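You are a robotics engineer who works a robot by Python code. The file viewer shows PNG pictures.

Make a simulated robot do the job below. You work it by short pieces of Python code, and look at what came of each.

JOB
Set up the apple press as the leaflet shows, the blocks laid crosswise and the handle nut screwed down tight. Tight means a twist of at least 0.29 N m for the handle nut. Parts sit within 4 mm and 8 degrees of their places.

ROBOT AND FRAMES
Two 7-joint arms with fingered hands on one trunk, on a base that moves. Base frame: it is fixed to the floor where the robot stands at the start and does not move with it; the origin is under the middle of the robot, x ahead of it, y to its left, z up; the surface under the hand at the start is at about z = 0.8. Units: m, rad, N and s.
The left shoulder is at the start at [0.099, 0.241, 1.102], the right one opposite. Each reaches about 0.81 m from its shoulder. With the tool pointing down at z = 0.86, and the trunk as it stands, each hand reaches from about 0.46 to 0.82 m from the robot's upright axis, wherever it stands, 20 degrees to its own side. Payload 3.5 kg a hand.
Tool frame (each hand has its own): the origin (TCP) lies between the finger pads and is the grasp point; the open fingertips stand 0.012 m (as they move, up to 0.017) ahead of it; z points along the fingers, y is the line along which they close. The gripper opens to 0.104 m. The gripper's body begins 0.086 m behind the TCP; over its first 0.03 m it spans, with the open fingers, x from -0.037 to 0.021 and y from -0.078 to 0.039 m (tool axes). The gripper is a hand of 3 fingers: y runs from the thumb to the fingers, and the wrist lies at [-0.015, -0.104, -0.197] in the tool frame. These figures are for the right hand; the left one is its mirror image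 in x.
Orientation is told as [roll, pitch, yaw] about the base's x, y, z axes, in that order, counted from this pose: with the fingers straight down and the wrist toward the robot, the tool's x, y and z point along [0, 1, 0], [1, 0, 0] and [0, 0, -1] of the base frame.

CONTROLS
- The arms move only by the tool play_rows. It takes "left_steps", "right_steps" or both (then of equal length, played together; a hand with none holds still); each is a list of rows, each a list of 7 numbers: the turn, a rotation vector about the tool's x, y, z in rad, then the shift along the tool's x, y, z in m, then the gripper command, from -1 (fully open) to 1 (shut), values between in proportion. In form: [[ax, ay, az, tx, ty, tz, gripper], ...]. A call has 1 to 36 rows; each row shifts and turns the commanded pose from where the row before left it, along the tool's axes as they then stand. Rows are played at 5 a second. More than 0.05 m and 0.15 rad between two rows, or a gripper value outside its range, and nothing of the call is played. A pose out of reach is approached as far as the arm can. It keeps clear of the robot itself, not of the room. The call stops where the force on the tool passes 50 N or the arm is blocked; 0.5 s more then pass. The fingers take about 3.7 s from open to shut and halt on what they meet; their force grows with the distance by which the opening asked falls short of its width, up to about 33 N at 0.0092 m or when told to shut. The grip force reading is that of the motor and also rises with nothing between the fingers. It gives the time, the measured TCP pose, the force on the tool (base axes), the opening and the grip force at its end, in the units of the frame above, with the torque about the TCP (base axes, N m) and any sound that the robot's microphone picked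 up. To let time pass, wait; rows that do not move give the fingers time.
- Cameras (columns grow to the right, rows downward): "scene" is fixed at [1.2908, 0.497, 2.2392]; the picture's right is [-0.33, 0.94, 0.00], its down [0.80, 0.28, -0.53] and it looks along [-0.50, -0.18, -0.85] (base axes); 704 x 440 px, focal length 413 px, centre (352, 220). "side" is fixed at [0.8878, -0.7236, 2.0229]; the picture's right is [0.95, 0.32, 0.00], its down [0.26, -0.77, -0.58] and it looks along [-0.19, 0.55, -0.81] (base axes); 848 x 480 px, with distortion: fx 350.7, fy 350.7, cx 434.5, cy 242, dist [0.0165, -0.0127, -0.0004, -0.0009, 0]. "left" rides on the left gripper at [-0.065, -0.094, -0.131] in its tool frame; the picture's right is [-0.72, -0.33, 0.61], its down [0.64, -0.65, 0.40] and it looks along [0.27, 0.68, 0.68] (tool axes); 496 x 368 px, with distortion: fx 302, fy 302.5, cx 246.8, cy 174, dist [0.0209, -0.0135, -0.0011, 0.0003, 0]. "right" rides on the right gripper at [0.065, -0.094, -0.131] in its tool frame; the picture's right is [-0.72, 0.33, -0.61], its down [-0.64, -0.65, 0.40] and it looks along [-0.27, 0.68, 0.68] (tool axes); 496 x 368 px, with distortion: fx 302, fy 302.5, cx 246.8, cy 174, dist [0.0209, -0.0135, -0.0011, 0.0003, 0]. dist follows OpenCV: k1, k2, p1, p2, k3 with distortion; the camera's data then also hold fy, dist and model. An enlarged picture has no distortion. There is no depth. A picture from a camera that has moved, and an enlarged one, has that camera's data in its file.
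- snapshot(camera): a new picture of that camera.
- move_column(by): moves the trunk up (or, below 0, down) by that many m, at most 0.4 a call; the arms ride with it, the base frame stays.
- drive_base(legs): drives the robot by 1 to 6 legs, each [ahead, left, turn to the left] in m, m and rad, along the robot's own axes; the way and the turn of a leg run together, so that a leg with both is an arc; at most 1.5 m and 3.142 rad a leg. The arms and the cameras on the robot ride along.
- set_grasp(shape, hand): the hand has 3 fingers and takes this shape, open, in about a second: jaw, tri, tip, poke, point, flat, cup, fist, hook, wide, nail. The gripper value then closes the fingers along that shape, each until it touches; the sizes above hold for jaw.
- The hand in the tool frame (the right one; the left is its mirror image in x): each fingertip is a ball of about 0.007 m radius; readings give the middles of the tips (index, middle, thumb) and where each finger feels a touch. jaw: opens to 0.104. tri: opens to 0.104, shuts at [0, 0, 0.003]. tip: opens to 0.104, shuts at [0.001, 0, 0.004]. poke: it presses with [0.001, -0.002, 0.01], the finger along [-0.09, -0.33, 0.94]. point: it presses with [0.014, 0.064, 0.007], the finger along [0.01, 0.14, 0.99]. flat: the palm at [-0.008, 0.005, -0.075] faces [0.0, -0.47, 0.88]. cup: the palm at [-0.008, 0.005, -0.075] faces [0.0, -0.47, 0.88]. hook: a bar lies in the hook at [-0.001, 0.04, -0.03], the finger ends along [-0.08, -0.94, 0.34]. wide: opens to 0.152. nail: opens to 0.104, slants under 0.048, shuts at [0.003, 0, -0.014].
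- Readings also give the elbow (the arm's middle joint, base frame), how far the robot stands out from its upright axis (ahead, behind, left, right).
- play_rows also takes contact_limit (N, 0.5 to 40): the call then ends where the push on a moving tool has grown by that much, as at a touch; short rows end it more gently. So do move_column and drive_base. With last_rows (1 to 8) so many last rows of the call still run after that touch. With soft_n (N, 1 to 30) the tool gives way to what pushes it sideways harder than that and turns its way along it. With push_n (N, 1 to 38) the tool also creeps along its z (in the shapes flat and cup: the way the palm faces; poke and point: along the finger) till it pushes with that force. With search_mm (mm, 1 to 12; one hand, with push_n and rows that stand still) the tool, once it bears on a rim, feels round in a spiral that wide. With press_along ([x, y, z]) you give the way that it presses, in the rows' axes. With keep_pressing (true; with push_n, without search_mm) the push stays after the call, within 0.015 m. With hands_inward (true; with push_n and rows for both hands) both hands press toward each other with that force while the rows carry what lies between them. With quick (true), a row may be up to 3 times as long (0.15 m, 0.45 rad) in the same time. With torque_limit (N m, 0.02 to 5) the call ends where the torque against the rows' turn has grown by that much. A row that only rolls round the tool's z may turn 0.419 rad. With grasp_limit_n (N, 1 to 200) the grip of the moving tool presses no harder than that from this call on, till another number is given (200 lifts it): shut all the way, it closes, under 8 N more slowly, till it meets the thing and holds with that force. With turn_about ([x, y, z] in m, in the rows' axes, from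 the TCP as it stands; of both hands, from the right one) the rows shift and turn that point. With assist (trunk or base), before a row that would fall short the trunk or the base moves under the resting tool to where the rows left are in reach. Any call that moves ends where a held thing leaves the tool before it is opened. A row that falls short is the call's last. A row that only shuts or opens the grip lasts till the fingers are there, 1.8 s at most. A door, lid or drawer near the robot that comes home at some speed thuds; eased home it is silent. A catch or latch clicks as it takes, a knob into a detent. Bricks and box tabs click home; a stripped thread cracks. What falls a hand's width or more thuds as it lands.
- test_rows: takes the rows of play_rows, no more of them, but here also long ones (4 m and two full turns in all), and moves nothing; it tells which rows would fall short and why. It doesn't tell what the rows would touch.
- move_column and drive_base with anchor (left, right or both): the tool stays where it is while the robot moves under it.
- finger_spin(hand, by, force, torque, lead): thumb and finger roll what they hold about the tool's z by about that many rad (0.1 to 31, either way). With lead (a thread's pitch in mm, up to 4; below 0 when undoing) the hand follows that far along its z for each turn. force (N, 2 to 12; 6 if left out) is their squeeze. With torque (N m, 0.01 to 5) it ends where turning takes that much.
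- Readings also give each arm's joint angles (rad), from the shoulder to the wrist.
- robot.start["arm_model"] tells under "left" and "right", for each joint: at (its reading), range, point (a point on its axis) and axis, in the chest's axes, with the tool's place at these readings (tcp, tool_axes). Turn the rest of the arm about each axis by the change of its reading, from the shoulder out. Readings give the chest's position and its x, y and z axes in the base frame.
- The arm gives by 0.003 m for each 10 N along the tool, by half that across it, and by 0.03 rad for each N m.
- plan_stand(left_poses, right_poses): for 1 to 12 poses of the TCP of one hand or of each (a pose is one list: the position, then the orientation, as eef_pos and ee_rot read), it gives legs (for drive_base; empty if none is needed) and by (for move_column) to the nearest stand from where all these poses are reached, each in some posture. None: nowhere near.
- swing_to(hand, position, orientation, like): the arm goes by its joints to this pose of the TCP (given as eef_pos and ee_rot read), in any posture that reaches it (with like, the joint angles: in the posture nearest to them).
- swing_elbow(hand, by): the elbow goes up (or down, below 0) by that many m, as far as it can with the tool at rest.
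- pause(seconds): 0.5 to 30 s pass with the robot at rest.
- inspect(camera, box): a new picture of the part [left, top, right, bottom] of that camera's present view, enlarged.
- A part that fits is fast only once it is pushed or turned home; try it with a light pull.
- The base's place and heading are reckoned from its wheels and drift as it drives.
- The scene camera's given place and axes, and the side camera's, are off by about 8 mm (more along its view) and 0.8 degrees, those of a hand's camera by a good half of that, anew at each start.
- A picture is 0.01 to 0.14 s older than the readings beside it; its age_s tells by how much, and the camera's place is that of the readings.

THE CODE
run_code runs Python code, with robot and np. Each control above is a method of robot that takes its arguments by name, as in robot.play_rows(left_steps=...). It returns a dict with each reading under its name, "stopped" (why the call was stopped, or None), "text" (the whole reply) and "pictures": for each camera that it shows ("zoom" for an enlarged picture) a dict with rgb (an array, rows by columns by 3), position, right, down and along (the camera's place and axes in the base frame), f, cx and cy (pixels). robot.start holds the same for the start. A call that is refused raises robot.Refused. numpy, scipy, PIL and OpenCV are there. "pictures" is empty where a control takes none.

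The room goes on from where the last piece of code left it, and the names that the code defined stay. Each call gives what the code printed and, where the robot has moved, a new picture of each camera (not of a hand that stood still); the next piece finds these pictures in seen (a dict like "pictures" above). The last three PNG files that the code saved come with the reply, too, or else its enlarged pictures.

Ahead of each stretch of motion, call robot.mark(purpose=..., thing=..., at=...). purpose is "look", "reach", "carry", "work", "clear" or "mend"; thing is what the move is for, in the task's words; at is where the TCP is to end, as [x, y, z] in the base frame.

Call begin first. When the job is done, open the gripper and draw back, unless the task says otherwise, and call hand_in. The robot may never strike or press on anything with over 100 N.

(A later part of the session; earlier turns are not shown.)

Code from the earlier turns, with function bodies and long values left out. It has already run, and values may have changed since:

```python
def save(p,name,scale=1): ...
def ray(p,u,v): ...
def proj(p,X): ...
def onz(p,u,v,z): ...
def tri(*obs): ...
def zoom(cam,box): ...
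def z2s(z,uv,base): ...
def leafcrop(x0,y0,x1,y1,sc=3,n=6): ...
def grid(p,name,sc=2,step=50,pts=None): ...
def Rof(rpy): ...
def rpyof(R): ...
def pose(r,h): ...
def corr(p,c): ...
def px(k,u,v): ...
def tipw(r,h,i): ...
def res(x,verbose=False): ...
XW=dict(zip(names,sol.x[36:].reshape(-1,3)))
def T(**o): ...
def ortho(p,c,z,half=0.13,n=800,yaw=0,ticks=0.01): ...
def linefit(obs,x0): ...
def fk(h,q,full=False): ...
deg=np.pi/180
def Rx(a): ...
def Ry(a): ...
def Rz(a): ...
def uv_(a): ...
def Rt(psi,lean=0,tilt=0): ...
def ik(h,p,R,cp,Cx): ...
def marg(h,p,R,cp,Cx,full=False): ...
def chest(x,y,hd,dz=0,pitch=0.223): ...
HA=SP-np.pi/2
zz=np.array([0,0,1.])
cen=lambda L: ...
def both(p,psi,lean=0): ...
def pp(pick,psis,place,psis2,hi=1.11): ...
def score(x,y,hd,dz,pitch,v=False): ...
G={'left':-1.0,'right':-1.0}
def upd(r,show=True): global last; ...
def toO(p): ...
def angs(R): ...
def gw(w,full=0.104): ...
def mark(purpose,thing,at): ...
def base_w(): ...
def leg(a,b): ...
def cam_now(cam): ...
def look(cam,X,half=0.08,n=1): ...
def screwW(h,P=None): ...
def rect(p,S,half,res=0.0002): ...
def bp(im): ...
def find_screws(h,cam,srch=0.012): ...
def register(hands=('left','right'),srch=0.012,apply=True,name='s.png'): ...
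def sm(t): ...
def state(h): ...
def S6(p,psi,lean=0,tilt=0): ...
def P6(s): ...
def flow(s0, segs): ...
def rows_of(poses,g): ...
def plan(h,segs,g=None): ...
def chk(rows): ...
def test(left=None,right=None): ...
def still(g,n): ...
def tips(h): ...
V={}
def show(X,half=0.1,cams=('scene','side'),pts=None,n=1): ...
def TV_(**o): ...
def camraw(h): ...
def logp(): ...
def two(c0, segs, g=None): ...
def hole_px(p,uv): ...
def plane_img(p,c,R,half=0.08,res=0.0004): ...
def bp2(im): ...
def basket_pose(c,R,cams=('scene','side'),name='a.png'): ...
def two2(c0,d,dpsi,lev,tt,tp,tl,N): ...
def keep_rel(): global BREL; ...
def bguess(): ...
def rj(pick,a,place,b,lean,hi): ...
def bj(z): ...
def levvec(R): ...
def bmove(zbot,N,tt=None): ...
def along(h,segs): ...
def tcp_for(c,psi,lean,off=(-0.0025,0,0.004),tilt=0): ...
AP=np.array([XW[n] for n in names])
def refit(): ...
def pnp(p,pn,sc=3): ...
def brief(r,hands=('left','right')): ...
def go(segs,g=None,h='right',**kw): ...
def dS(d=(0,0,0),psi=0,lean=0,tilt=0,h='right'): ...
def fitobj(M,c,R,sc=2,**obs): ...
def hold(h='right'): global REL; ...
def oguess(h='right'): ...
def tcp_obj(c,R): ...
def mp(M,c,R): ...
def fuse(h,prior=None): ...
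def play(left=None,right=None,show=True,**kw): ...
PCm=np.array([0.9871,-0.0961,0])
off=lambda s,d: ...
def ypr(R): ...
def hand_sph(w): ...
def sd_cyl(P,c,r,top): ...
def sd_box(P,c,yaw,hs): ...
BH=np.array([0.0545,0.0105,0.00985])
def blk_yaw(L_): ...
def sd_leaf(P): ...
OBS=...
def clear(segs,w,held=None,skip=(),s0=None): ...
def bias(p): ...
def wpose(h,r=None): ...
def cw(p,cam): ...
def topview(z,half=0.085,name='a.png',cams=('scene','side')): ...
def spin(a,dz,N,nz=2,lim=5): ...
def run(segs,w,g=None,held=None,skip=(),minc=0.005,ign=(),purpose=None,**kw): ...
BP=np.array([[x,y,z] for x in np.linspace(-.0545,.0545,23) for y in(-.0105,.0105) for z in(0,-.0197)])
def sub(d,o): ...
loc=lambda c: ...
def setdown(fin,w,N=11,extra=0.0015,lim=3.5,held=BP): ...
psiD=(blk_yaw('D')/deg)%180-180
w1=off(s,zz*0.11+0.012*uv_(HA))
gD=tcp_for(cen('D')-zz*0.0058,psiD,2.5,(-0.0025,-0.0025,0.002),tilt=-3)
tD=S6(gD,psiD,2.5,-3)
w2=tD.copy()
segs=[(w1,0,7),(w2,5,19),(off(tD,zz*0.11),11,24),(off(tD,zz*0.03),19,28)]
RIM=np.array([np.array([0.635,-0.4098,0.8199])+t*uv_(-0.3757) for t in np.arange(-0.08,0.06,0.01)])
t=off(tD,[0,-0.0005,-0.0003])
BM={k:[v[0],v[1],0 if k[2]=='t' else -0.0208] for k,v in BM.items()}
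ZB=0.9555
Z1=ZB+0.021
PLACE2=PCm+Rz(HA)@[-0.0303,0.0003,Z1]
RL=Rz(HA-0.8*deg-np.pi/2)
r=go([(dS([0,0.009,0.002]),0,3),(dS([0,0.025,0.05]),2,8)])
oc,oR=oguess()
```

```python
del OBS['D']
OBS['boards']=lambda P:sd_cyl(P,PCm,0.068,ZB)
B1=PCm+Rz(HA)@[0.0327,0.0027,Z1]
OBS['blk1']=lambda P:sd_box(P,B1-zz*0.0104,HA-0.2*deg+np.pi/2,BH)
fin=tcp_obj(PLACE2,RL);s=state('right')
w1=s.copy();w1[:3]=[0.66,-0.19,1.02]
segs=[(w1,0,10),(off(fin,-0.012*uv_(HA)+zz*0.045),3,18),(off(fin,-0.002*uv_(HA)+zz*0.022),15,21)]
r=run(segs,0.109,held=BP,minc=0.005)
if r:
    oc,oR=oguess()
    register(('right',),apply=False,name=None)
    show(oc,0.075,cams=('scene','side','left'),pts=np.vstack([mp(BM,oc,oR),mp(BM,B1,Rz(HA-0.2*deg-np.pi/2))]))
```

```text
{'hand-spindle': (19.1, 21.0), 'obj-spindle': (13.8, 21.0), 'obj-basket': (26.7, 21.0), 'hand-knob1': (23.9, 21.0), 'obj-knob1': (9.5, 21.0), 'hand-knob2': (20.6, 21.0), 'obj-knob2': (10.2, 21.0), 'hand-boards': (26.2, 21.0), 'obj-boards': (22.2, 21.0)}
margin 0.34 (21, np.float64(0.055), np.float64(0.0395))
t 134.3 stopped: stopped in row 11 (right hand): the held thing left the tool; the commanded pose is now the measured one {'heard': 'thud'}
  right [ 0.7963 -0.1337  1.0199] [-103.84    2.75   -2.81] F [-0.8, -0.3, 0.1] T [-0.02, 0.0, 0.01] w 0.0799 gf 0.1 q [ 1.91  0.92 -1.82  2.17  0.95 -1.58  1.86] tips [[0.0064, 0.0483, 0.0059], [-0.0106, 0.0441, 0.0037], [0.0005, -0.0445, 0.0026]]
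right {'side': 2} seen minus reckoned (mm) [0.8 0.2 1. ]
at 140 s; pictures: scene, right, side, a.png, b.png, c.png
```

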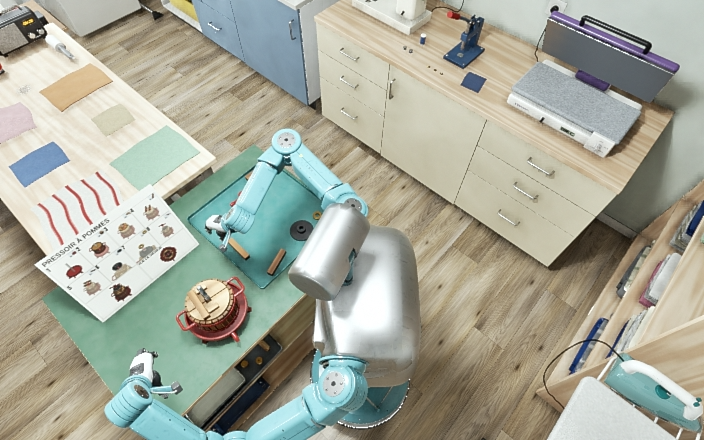

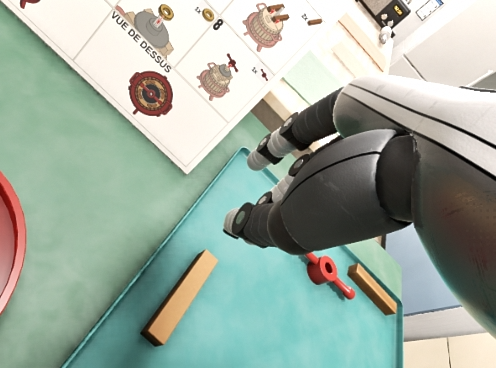

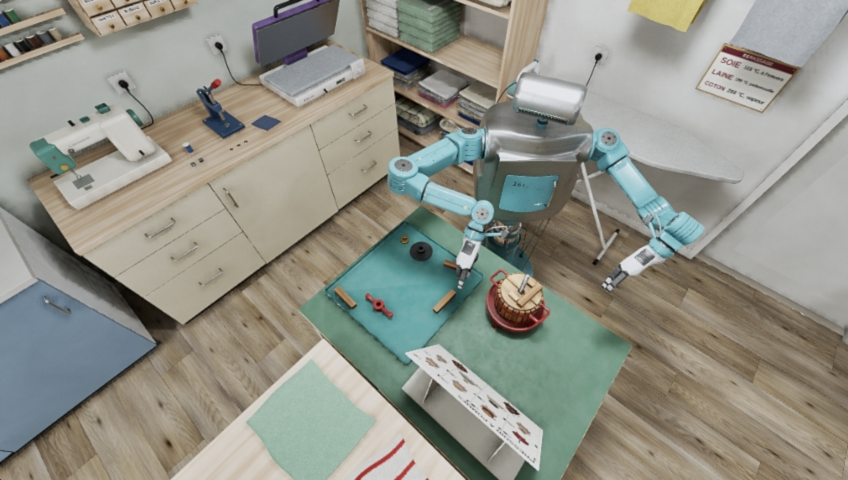

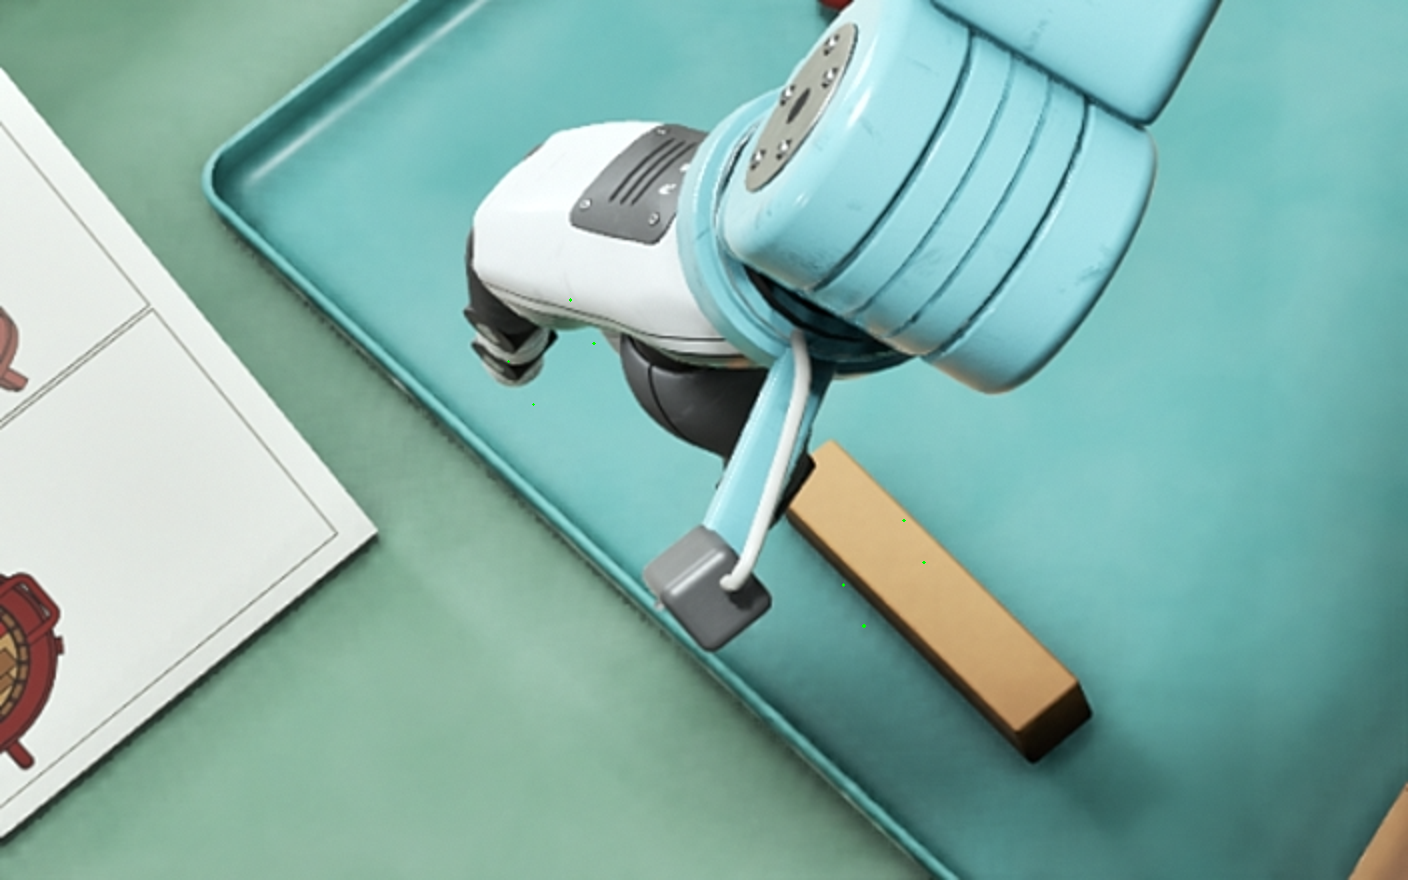

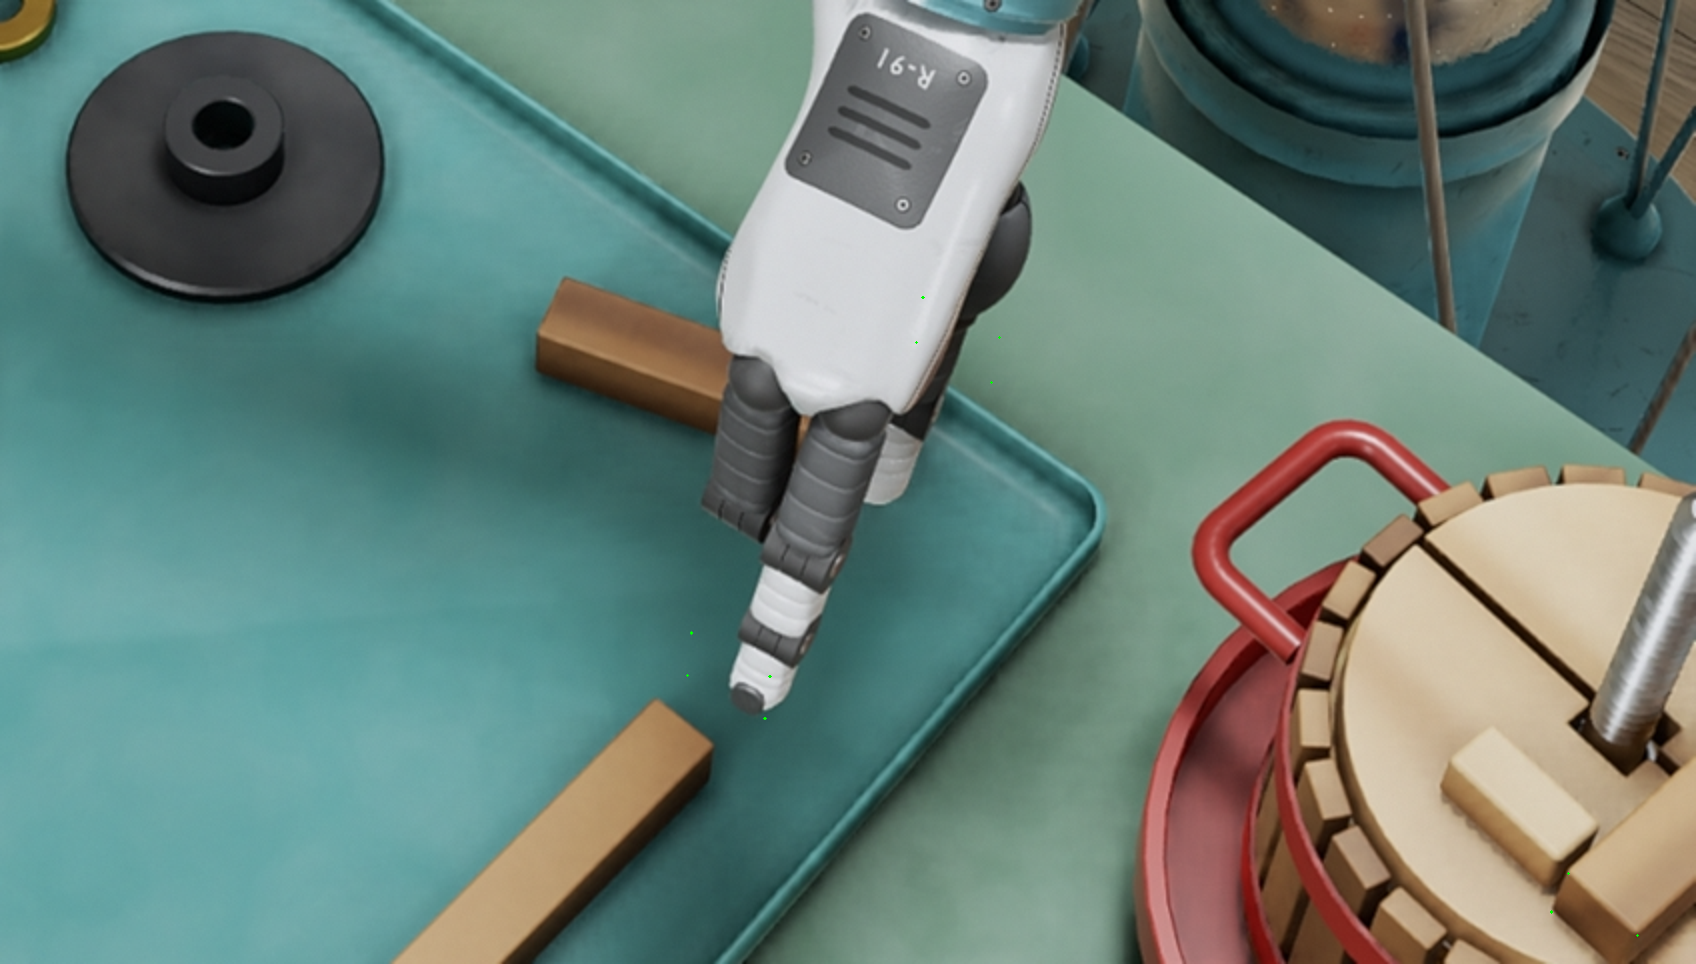

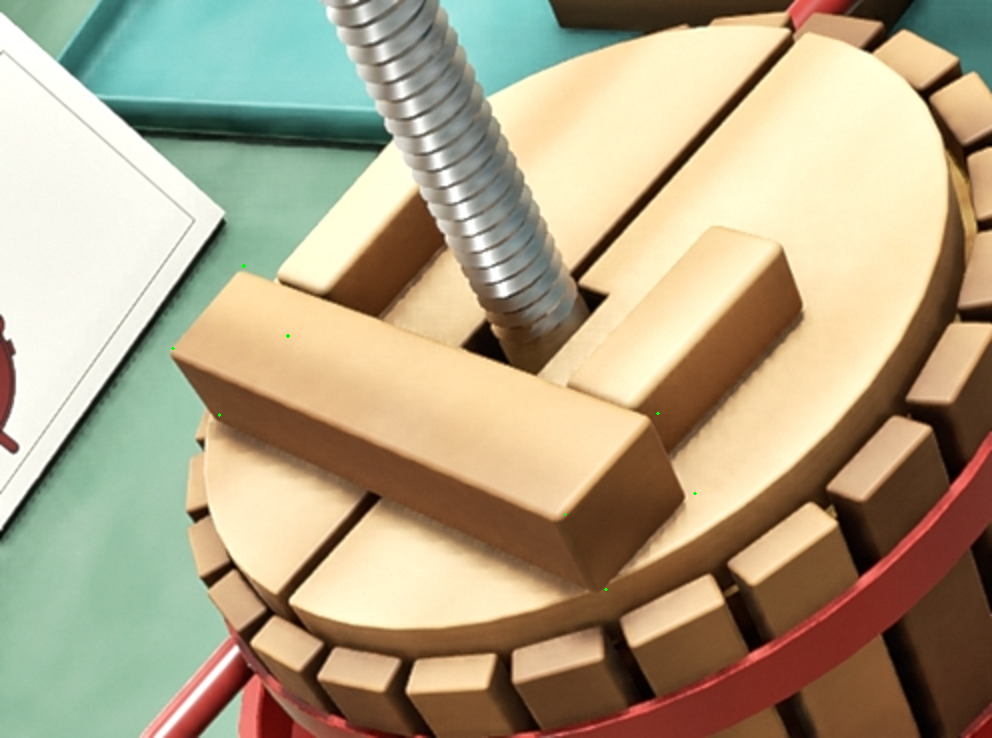

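```python
def pair(c,z,half=0.07,n=561,yaw=0):
    X=np.r_[c[:2],z];return np.hstack([ortho(look(k,X,half*1.3,2),X,z,half,n,yaw) for k in('scene','side')])
print(TV_(scene=(1077,679),side=(658,699)),TV_(scene=(1018,733),side=(713,745)))
d0=TV_(scene=(1077,679),side=(658,699))[0];d1=TV_(scene=(1018,733),side=(713,745))[0];d2=onz(V['scene'],832/2,439/2,0.8283)
yD=np.arctan2(*(d2-d0)[[1,0]]);cD=(d0+d1)/2+0.0545*uv_(yD);cD[2]=0.8283;print(cD,yD/deg,np.linalg.norm(d2-d0))
save(np.vstack([pair(cD,0.8283,yaw=yD)[140:420],pair(cen('B'),0.8283,yaw=-4.2*deg)[140:420],pair(cen('C'),0.8283,yaw=-25.2*deg)[140:420]]),'a.png')
save(np.vstack([pair(XW['plate'],0.8332,0.035,561),pair(XW['washer'],0.8157,0.035,561)]),'b.png')
save(pair(XW['nut'],0.8372,0.08,801,-25*deg),'c.png')
```

```text
(array([ 0.7476, -0.1017,  0.8294]), [0.0003, 0.0003]) (array([ 0.7664, -0.1096,  0.8277]), [0.0004, 0.0004])
[ 0.7351 -0.1555  0.8283] -113.75706633645233 0.10816016153158624
at 143 s; pictures: a.png, b.png, c.png
```

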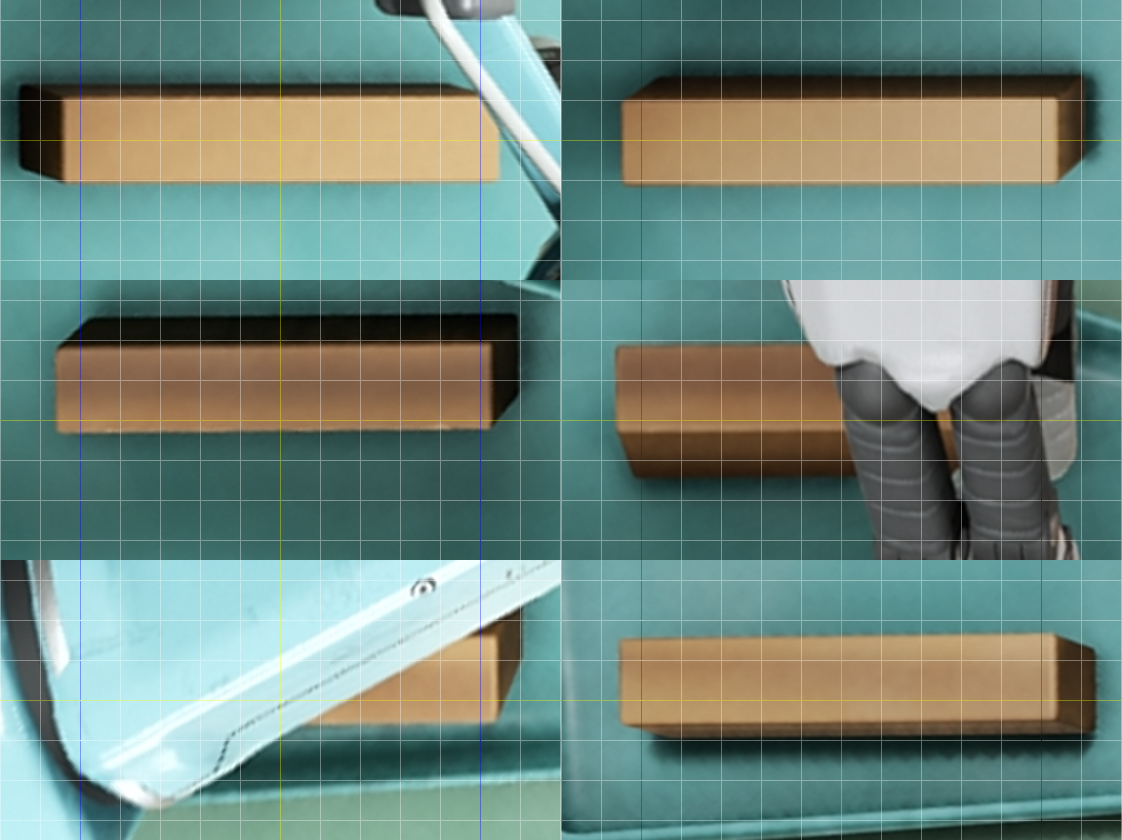

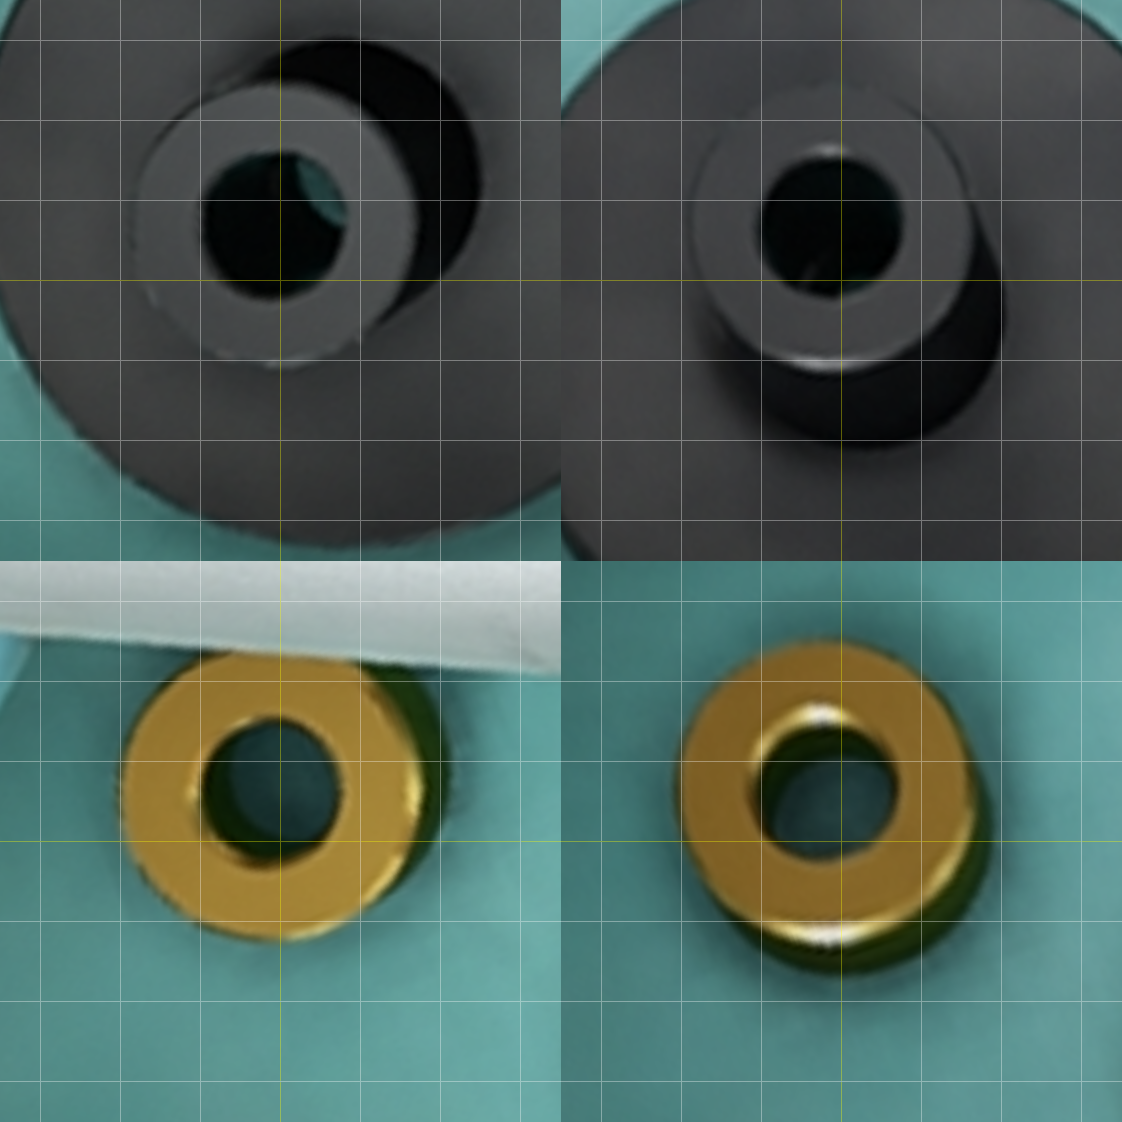

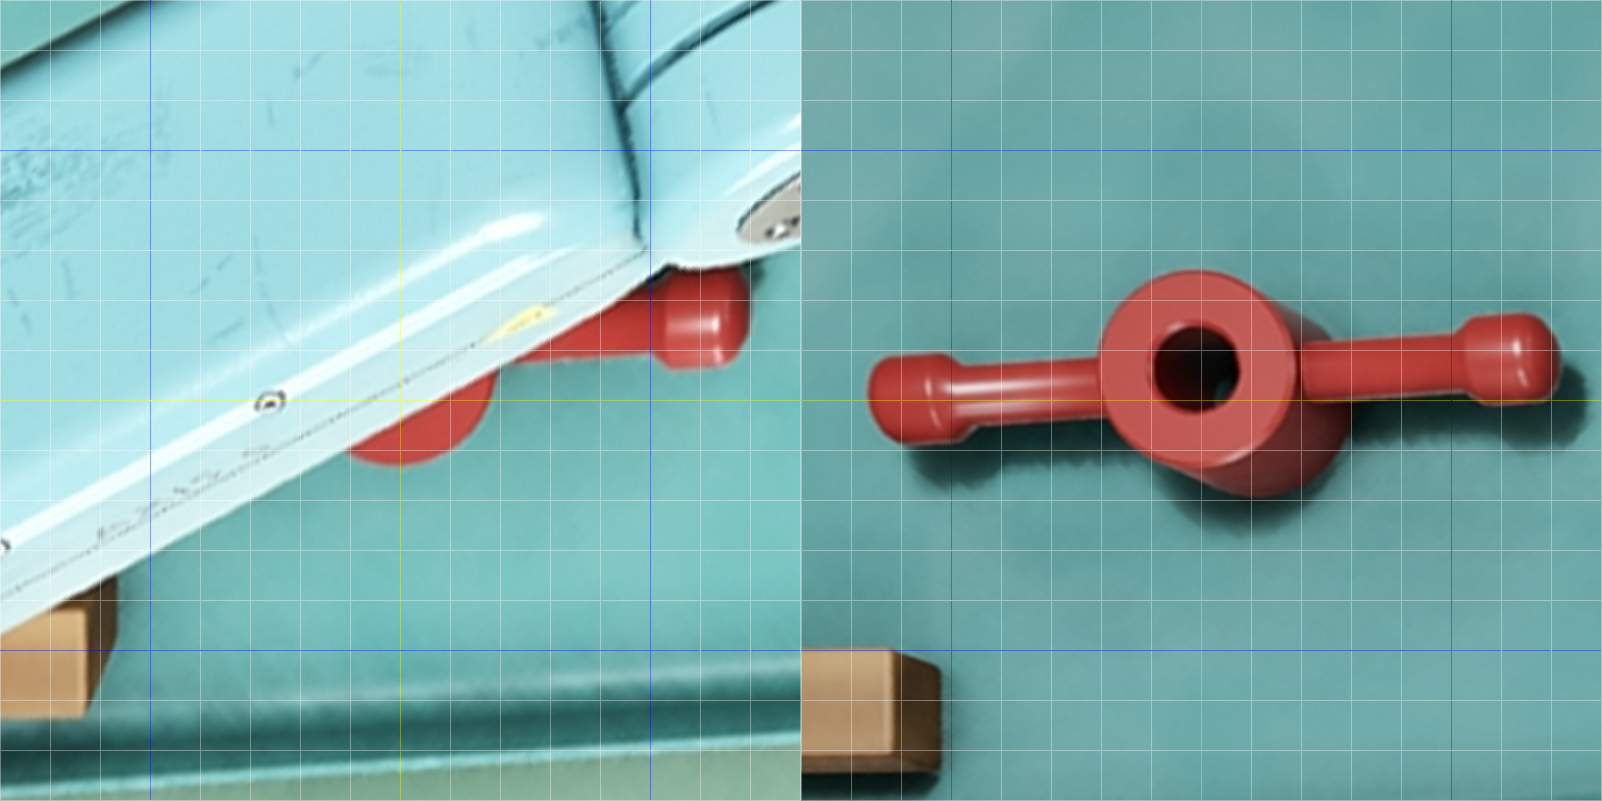

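```python
cB=cen('B')+Rz(-4.2*deg)@[-0.0014,0.0082,0];yB=-3.7*deg
cC=cen('C')+Rz(-25.2*deg)@[-0.0006,0.0053,0];yC=-24.5*deg
cP=XW['plate']+[-0.001,0.007,0];cW=XW['washer']+[-0.0014,0.0064,0];cN=XW['nut']+Rz(-25*deg)@[-0.0008,0.0064,0];yN=-21.1*deg
mk=lambda c,a:(lambda P:sd_box(P,c-zz*0.0104,a,BH))
OBS['B']=mk(cB,yB);OBS['C']=mk(cC,yC);OBS['D']=mk(cD,yD)
OBS['plate']=lambda P:sd_cyl(P,cP,0.018,0.833);OBS['nut']=lambda P:sd_box(P,cN-zz*0.014,yN,[0.07,0.02,0.0145])
psiD=yD/deg;gD=tcp_for(np.r_[cD[:2],0.8185],psiD,5.5,(-0.002,-0.001,0.002),tilt=-1.5);tD=S6(gD,psiD,5.5,-1.5)
print(gD+np.array([[0.006,0.0585,0.003],[-0.011,0.057,0.004],[0,-0.064,0.0]])@Rt(*tD[3:]).T)
segs=[(off(tD,zz*0.12),0,10),(off(tD,zz*0.028),4,14)]
r=run(segs,0.13,gw(0.13,0.152),purpose=('mend','second block',gD))
if r:
    register(('right',),apply=False,name=None)
    oc,oR=cD,Rz(yD)
    V['right']=look('right',cD,0.12);grid(V['right'],'c.png',2,pts=np.vstack([mp(BM,oc,oR),tips('right')]))
```

```text
[[ 0.7183 -0.2132  0.8198]
 [ 0.7035 -0.205   0.8172]
 [ 0.7623 -0.0986  0.819 ]]
{'hand-tray': (27.6, 14.0), 'hand-D': (15.1, 14.0)}
margin 0.33 (14, np.float64(0.027), np.float64(0.0228))
t 145.7 stopped: None {}
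  right [ 0.7373 -0.1577  0.8479] [-113.53    5.5    -1.32] F [-0.3, -0.5, -0.4] T [-0.03, -0.03, -0.04] w 0.1303 gf 0.0 q [ 1.54  0.97 -1.97  1.96  0.56 -1.3   2.1 ] tips [[0.0063, 0.0707, -0.0047], [-0.0105, 0.0721, -0.0039], [-0.0002, -0.0727, -0.0059]]
right {'side': 2} seen minus reckoned (mm) [0.2 0.8 0.1]
at 146 s; pictures: scene, right, side, c.png
```

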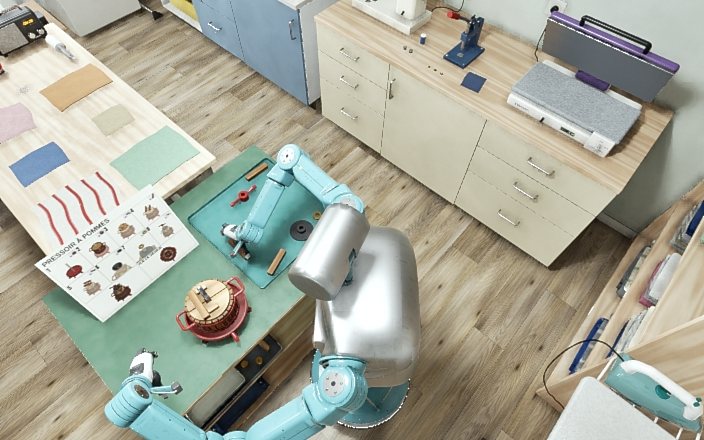

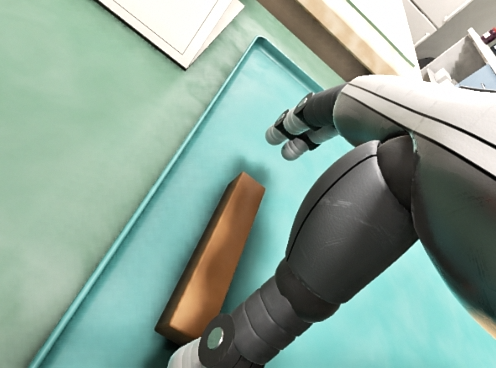

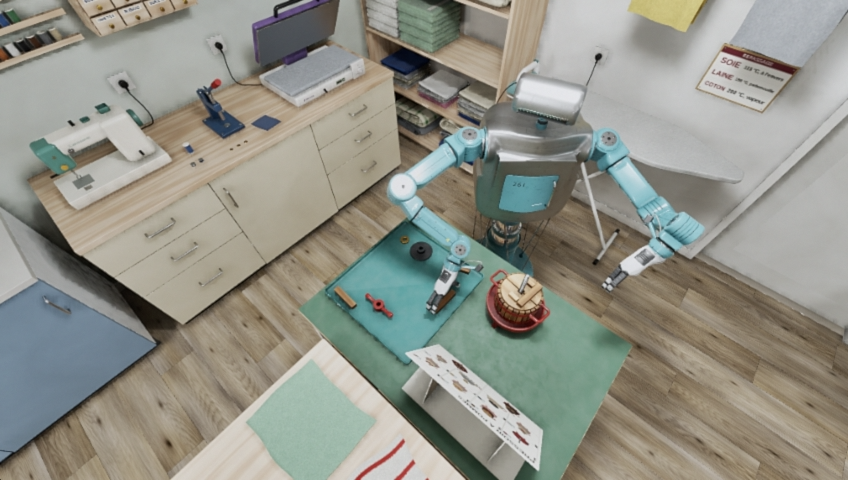

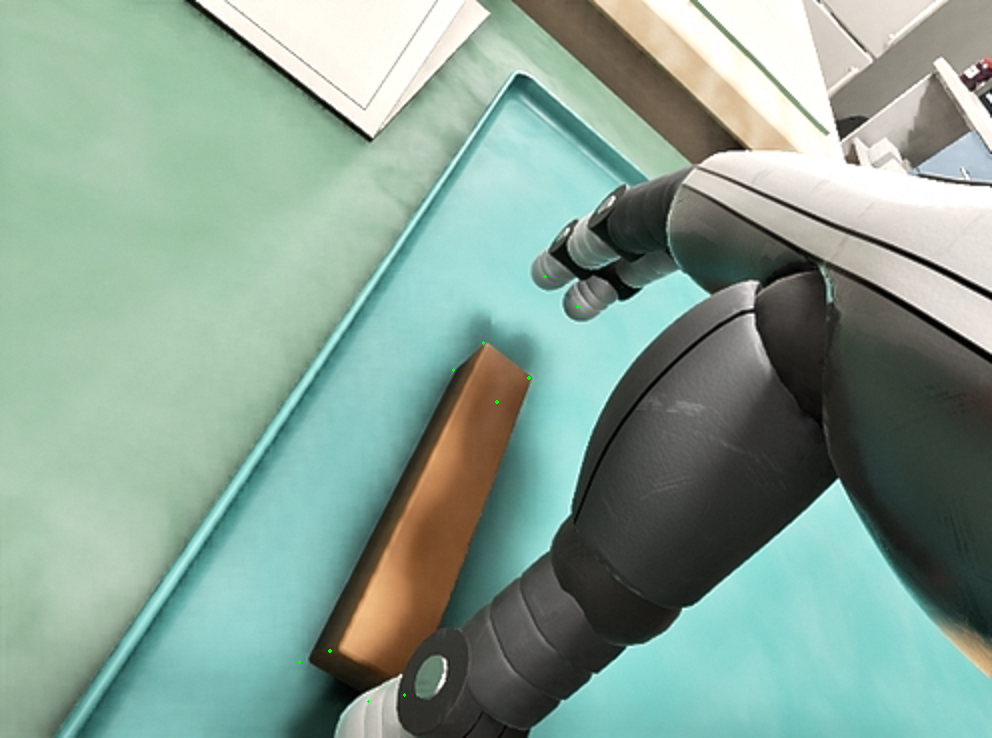

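```python
print(state('right'), tD)
print(list(OBS.keys()))
```

```text
[ 0.7373 -0.1577  0.8479 -1.9816  0.096  -0.0231] [ 0.7363 -0.1571  0.8207 -1.9854  0.096  -0.0262]
['spindle', 'basket', 'handles', 'pan', 'tray', 'leaf', 'knob1', 'plate', 'nut', 'B', 'C', 'knob2', 'boards', 'blk1', 'D']
at 146 s; pictures: none, as the robot has not moved
```

```python
mark('mend','lower block',tD[:3])
clear([(off(tD,zz*0.014),0,4),(tD,2,7)],0.13)
r=go([(off(tD,zz*0.014),0,4),(tD,2,7)],contact_limit=4)
print(state('right'));print(tips('right'))
show(cD,0.1,('scene','side','right'))
```

```text
{'hand-handles': (28.6, 7.0), 'hand-tray': (-0.4, 7.0), 'hand-D': (-3.3, 7.0)}
t 147.5 stopped: None {}
  right [ 0.7372 -0.1569  0.821 ] [-114.11    5.5    -1.27] F [-0.3, 0.8, -0.3] T [0.01, 0.03, 0.02] w 0.1303 gf 0.1 q [ 1.49  0.93 -2.    1.9   0.52 -1.26  2.16] tips [[0.0063, 0.0707, -0.0047], [-0.0105, 0.0721, -0.0039], [-0.0002, -0.0727, -0.0059]]
[ 0.7372 -0.1569  0.821  -1.9916  0.096  -0.0221]
[[ 0.7136 -0.2236  0.8279]
 [ 0.6978 -0.2181  0.8255]
 [ 0.7664 -0.0902  0.8253]]
at 148 s; pictures: scene, right, side, a.png, b.png, c.png
```

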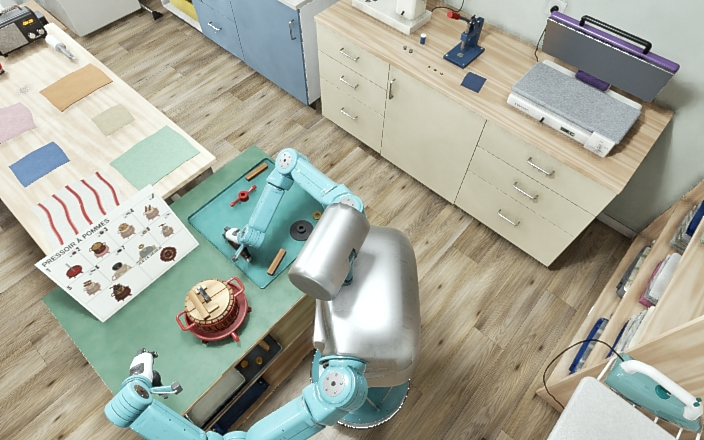

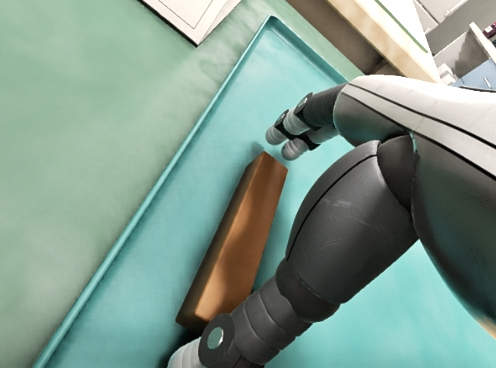

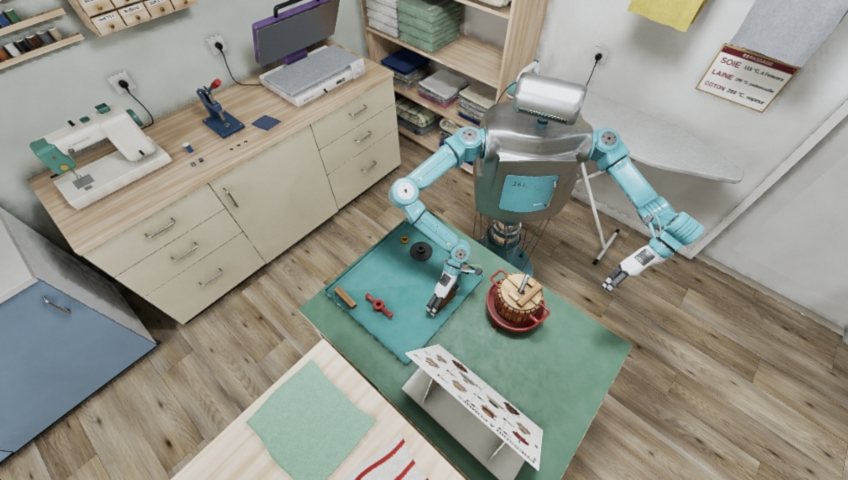

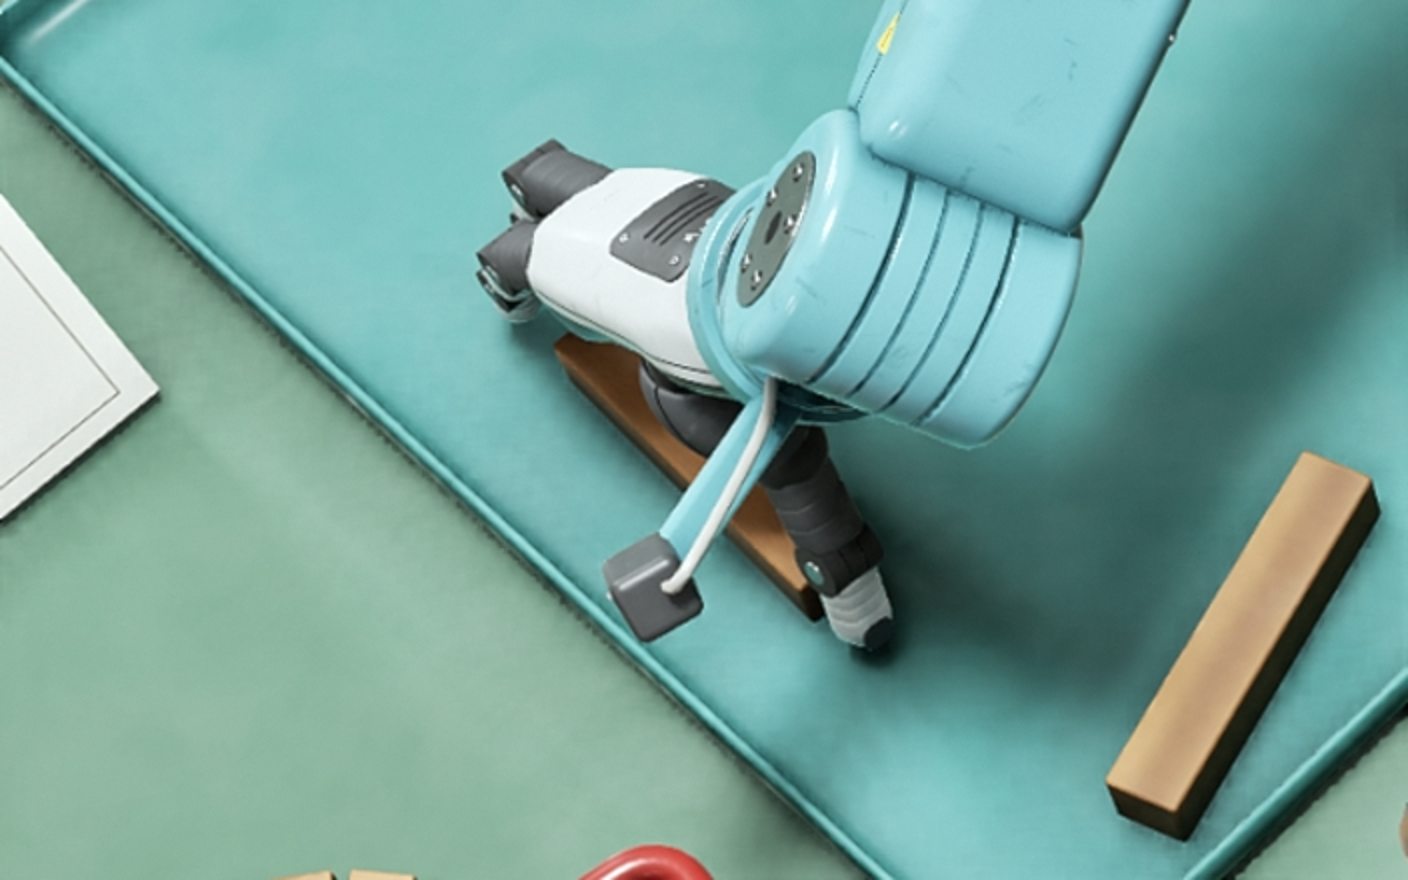

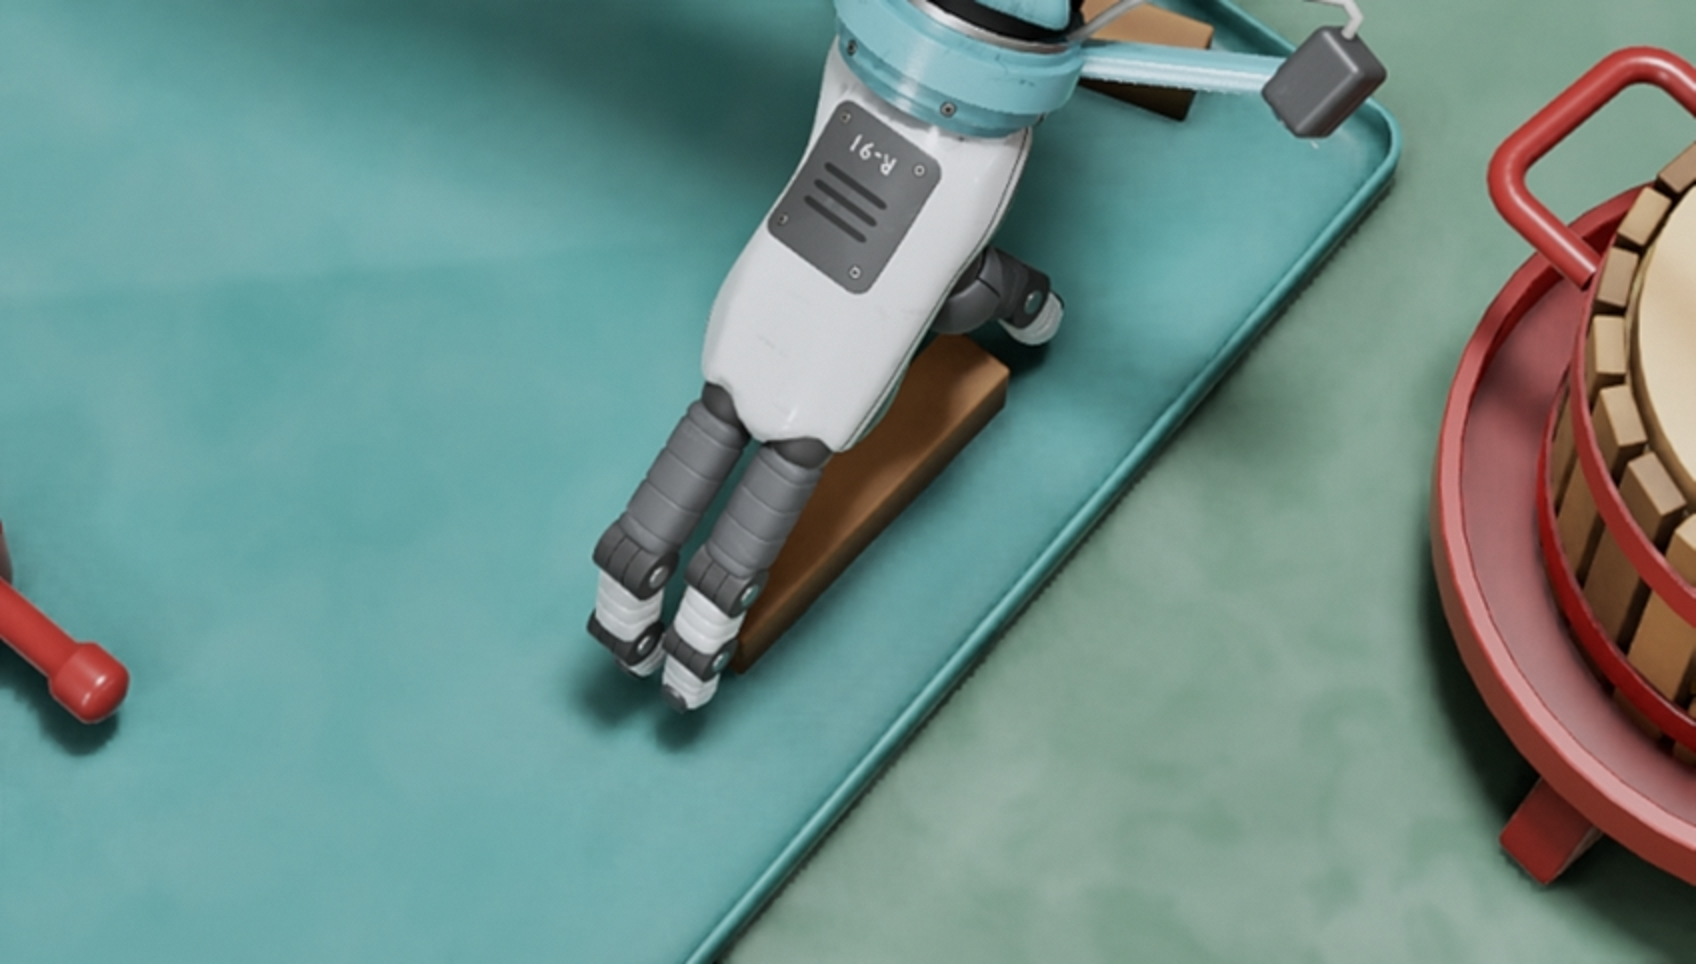

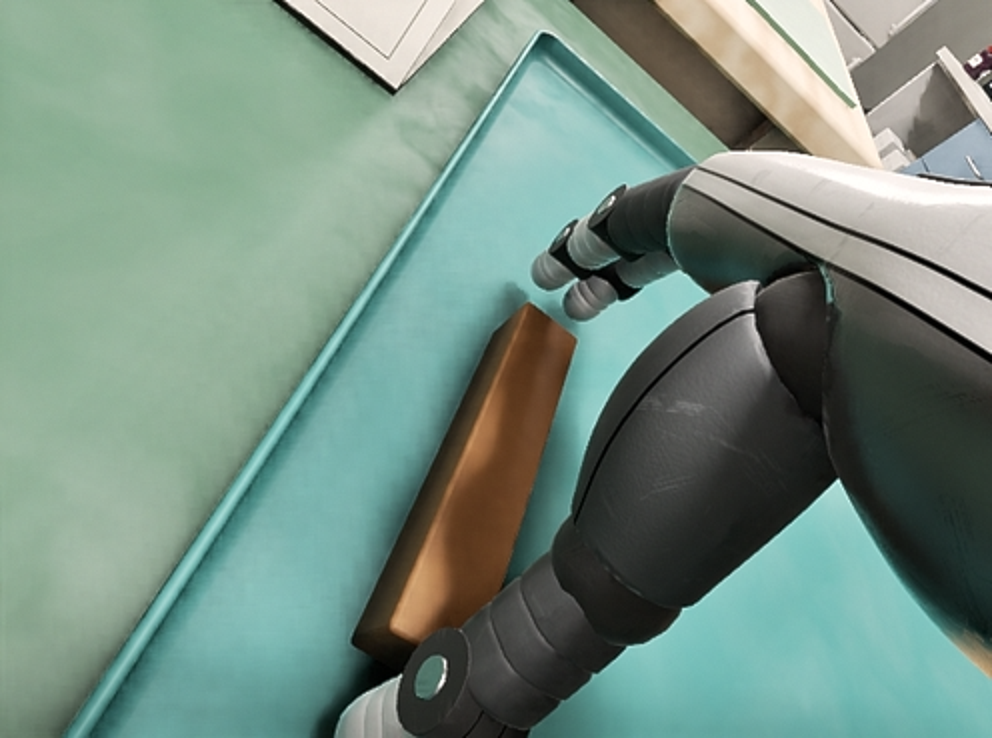

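```python
print((tips('right')-cD)@Rz(yD))
r=play(right=still(1,1),grasp_limit_n=10)
print(r['text'][:1500])
print((tips('right')-cD)@Rz(yD))
show(cD,0.08,('scene','side','right'))
```

```text
[[ 0.071   0.0078 -0.0004]
 [ 0.0723 -0.0089 -0.0028]
 [-0.0724  0.0024 -0.003 ]]
t 149.7 stopped: None {'left_mean force': [-0.07, -0.29, -0.04], 'right_mean force': [0.03, 0.28, 1.24], 'right_touch': [[0.0062, 0.0526, -0.0031], [-0.011, 0.053, 0.0044], [0.0016, -0.0575, -0.0058]]}
  right [ 0.7372 -0.1572  0.8224] [-113.99    5.56   -1.38] F [0.3, 1.0, 3.4] T [0.2, -0.07, 0.0] w 0.1073 gf 10.1 q [ 1.49  0.93 -2.    1.9   0.52 -1.26  2.16] tips [[0.0053, 0.0591, 0.0012], [-0.0116, 0.0578, 0.0041], [0.0011, -0.0631, 0.0002]]
t: 149.7
left_eef_pos: [1.2416, -0.0526, 1.099]
left_ee_rot: [-0.004, 0.003, -2.271]
left_contact_force: [0.5, -0.2, 0.8]
left_mean force: [-0.07, -0.29, -0.04]
left_ft_torque: [0.0, 0.04, 0.0]
left_grip_width: 0.0952
left_gripper_force: 0.0
left_shape: jaw
left_fingertips: [[-0.0064, 0.0546, 0.004], [0.0108, 0.055, 0.0033], [-0.0003, -0.0558, 0.0032]]
left_joint angles: [1.255, 0.569, -0.501, 1.529, 1.312, -1.71, -0.354]
left_elbow: [1.3453, 0.2336, 1.122]
right_eef_pos: [0.7294, -0.1655, 0.8208]
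right_ee_rot: [0.097, -0.024, -1.999]
right_contact_force: [0.3, 1.0, 3.4]
right_mean force: [0.03, 0.28, 1.24]
right_ft_torque: [0.2, -0.07, 0.0]
right_grip_width: 0.1073
right_gripper_force: 10.1
right_shape: wide
right_fingertips: [[0.0053, 0.0591, 0.0012], [-0.0116, 0.0578, 0.0041], [0.0011, -0.0631, 0.0002]]
right_touch: [[0.0062, 0.0526, -0.0031], [-0.011, 0.053, 0.0044], [0.0016, -0.0575, -0.0058]]
right_joint angles: [1.492, 0.934, -2.0, 1.902, 0.518, -1.262, 2.157]
right_elbow: [0.5106, 0.0159, 1.1556]
right joints allow a turn about the tool's z of: [1.571, -6.283]
trunk travel left (down, up): [-0.306, 0.448]
robot x, y, heading: [0.8757, 0.4055, -1.255]
stands out: [0.607, 0.24, 0.466, 0.54]
chest position: [0.8888, 0.3644, 1.2123]
chest axes: [[0.3122, -0.9421, -0.1225], [0.9492, 0.3146, -0.0001], [0.0387, -0.1162, 0.9925]]
[[ 0.0598  0.0077 -0.0051]
 [ 0.0585 -0.0089 -0.0097]
 [-0.0624  0.0042 -0.0075]]
at 150 s; pictures: scene, right, side, a.png, b.png, c.png
```

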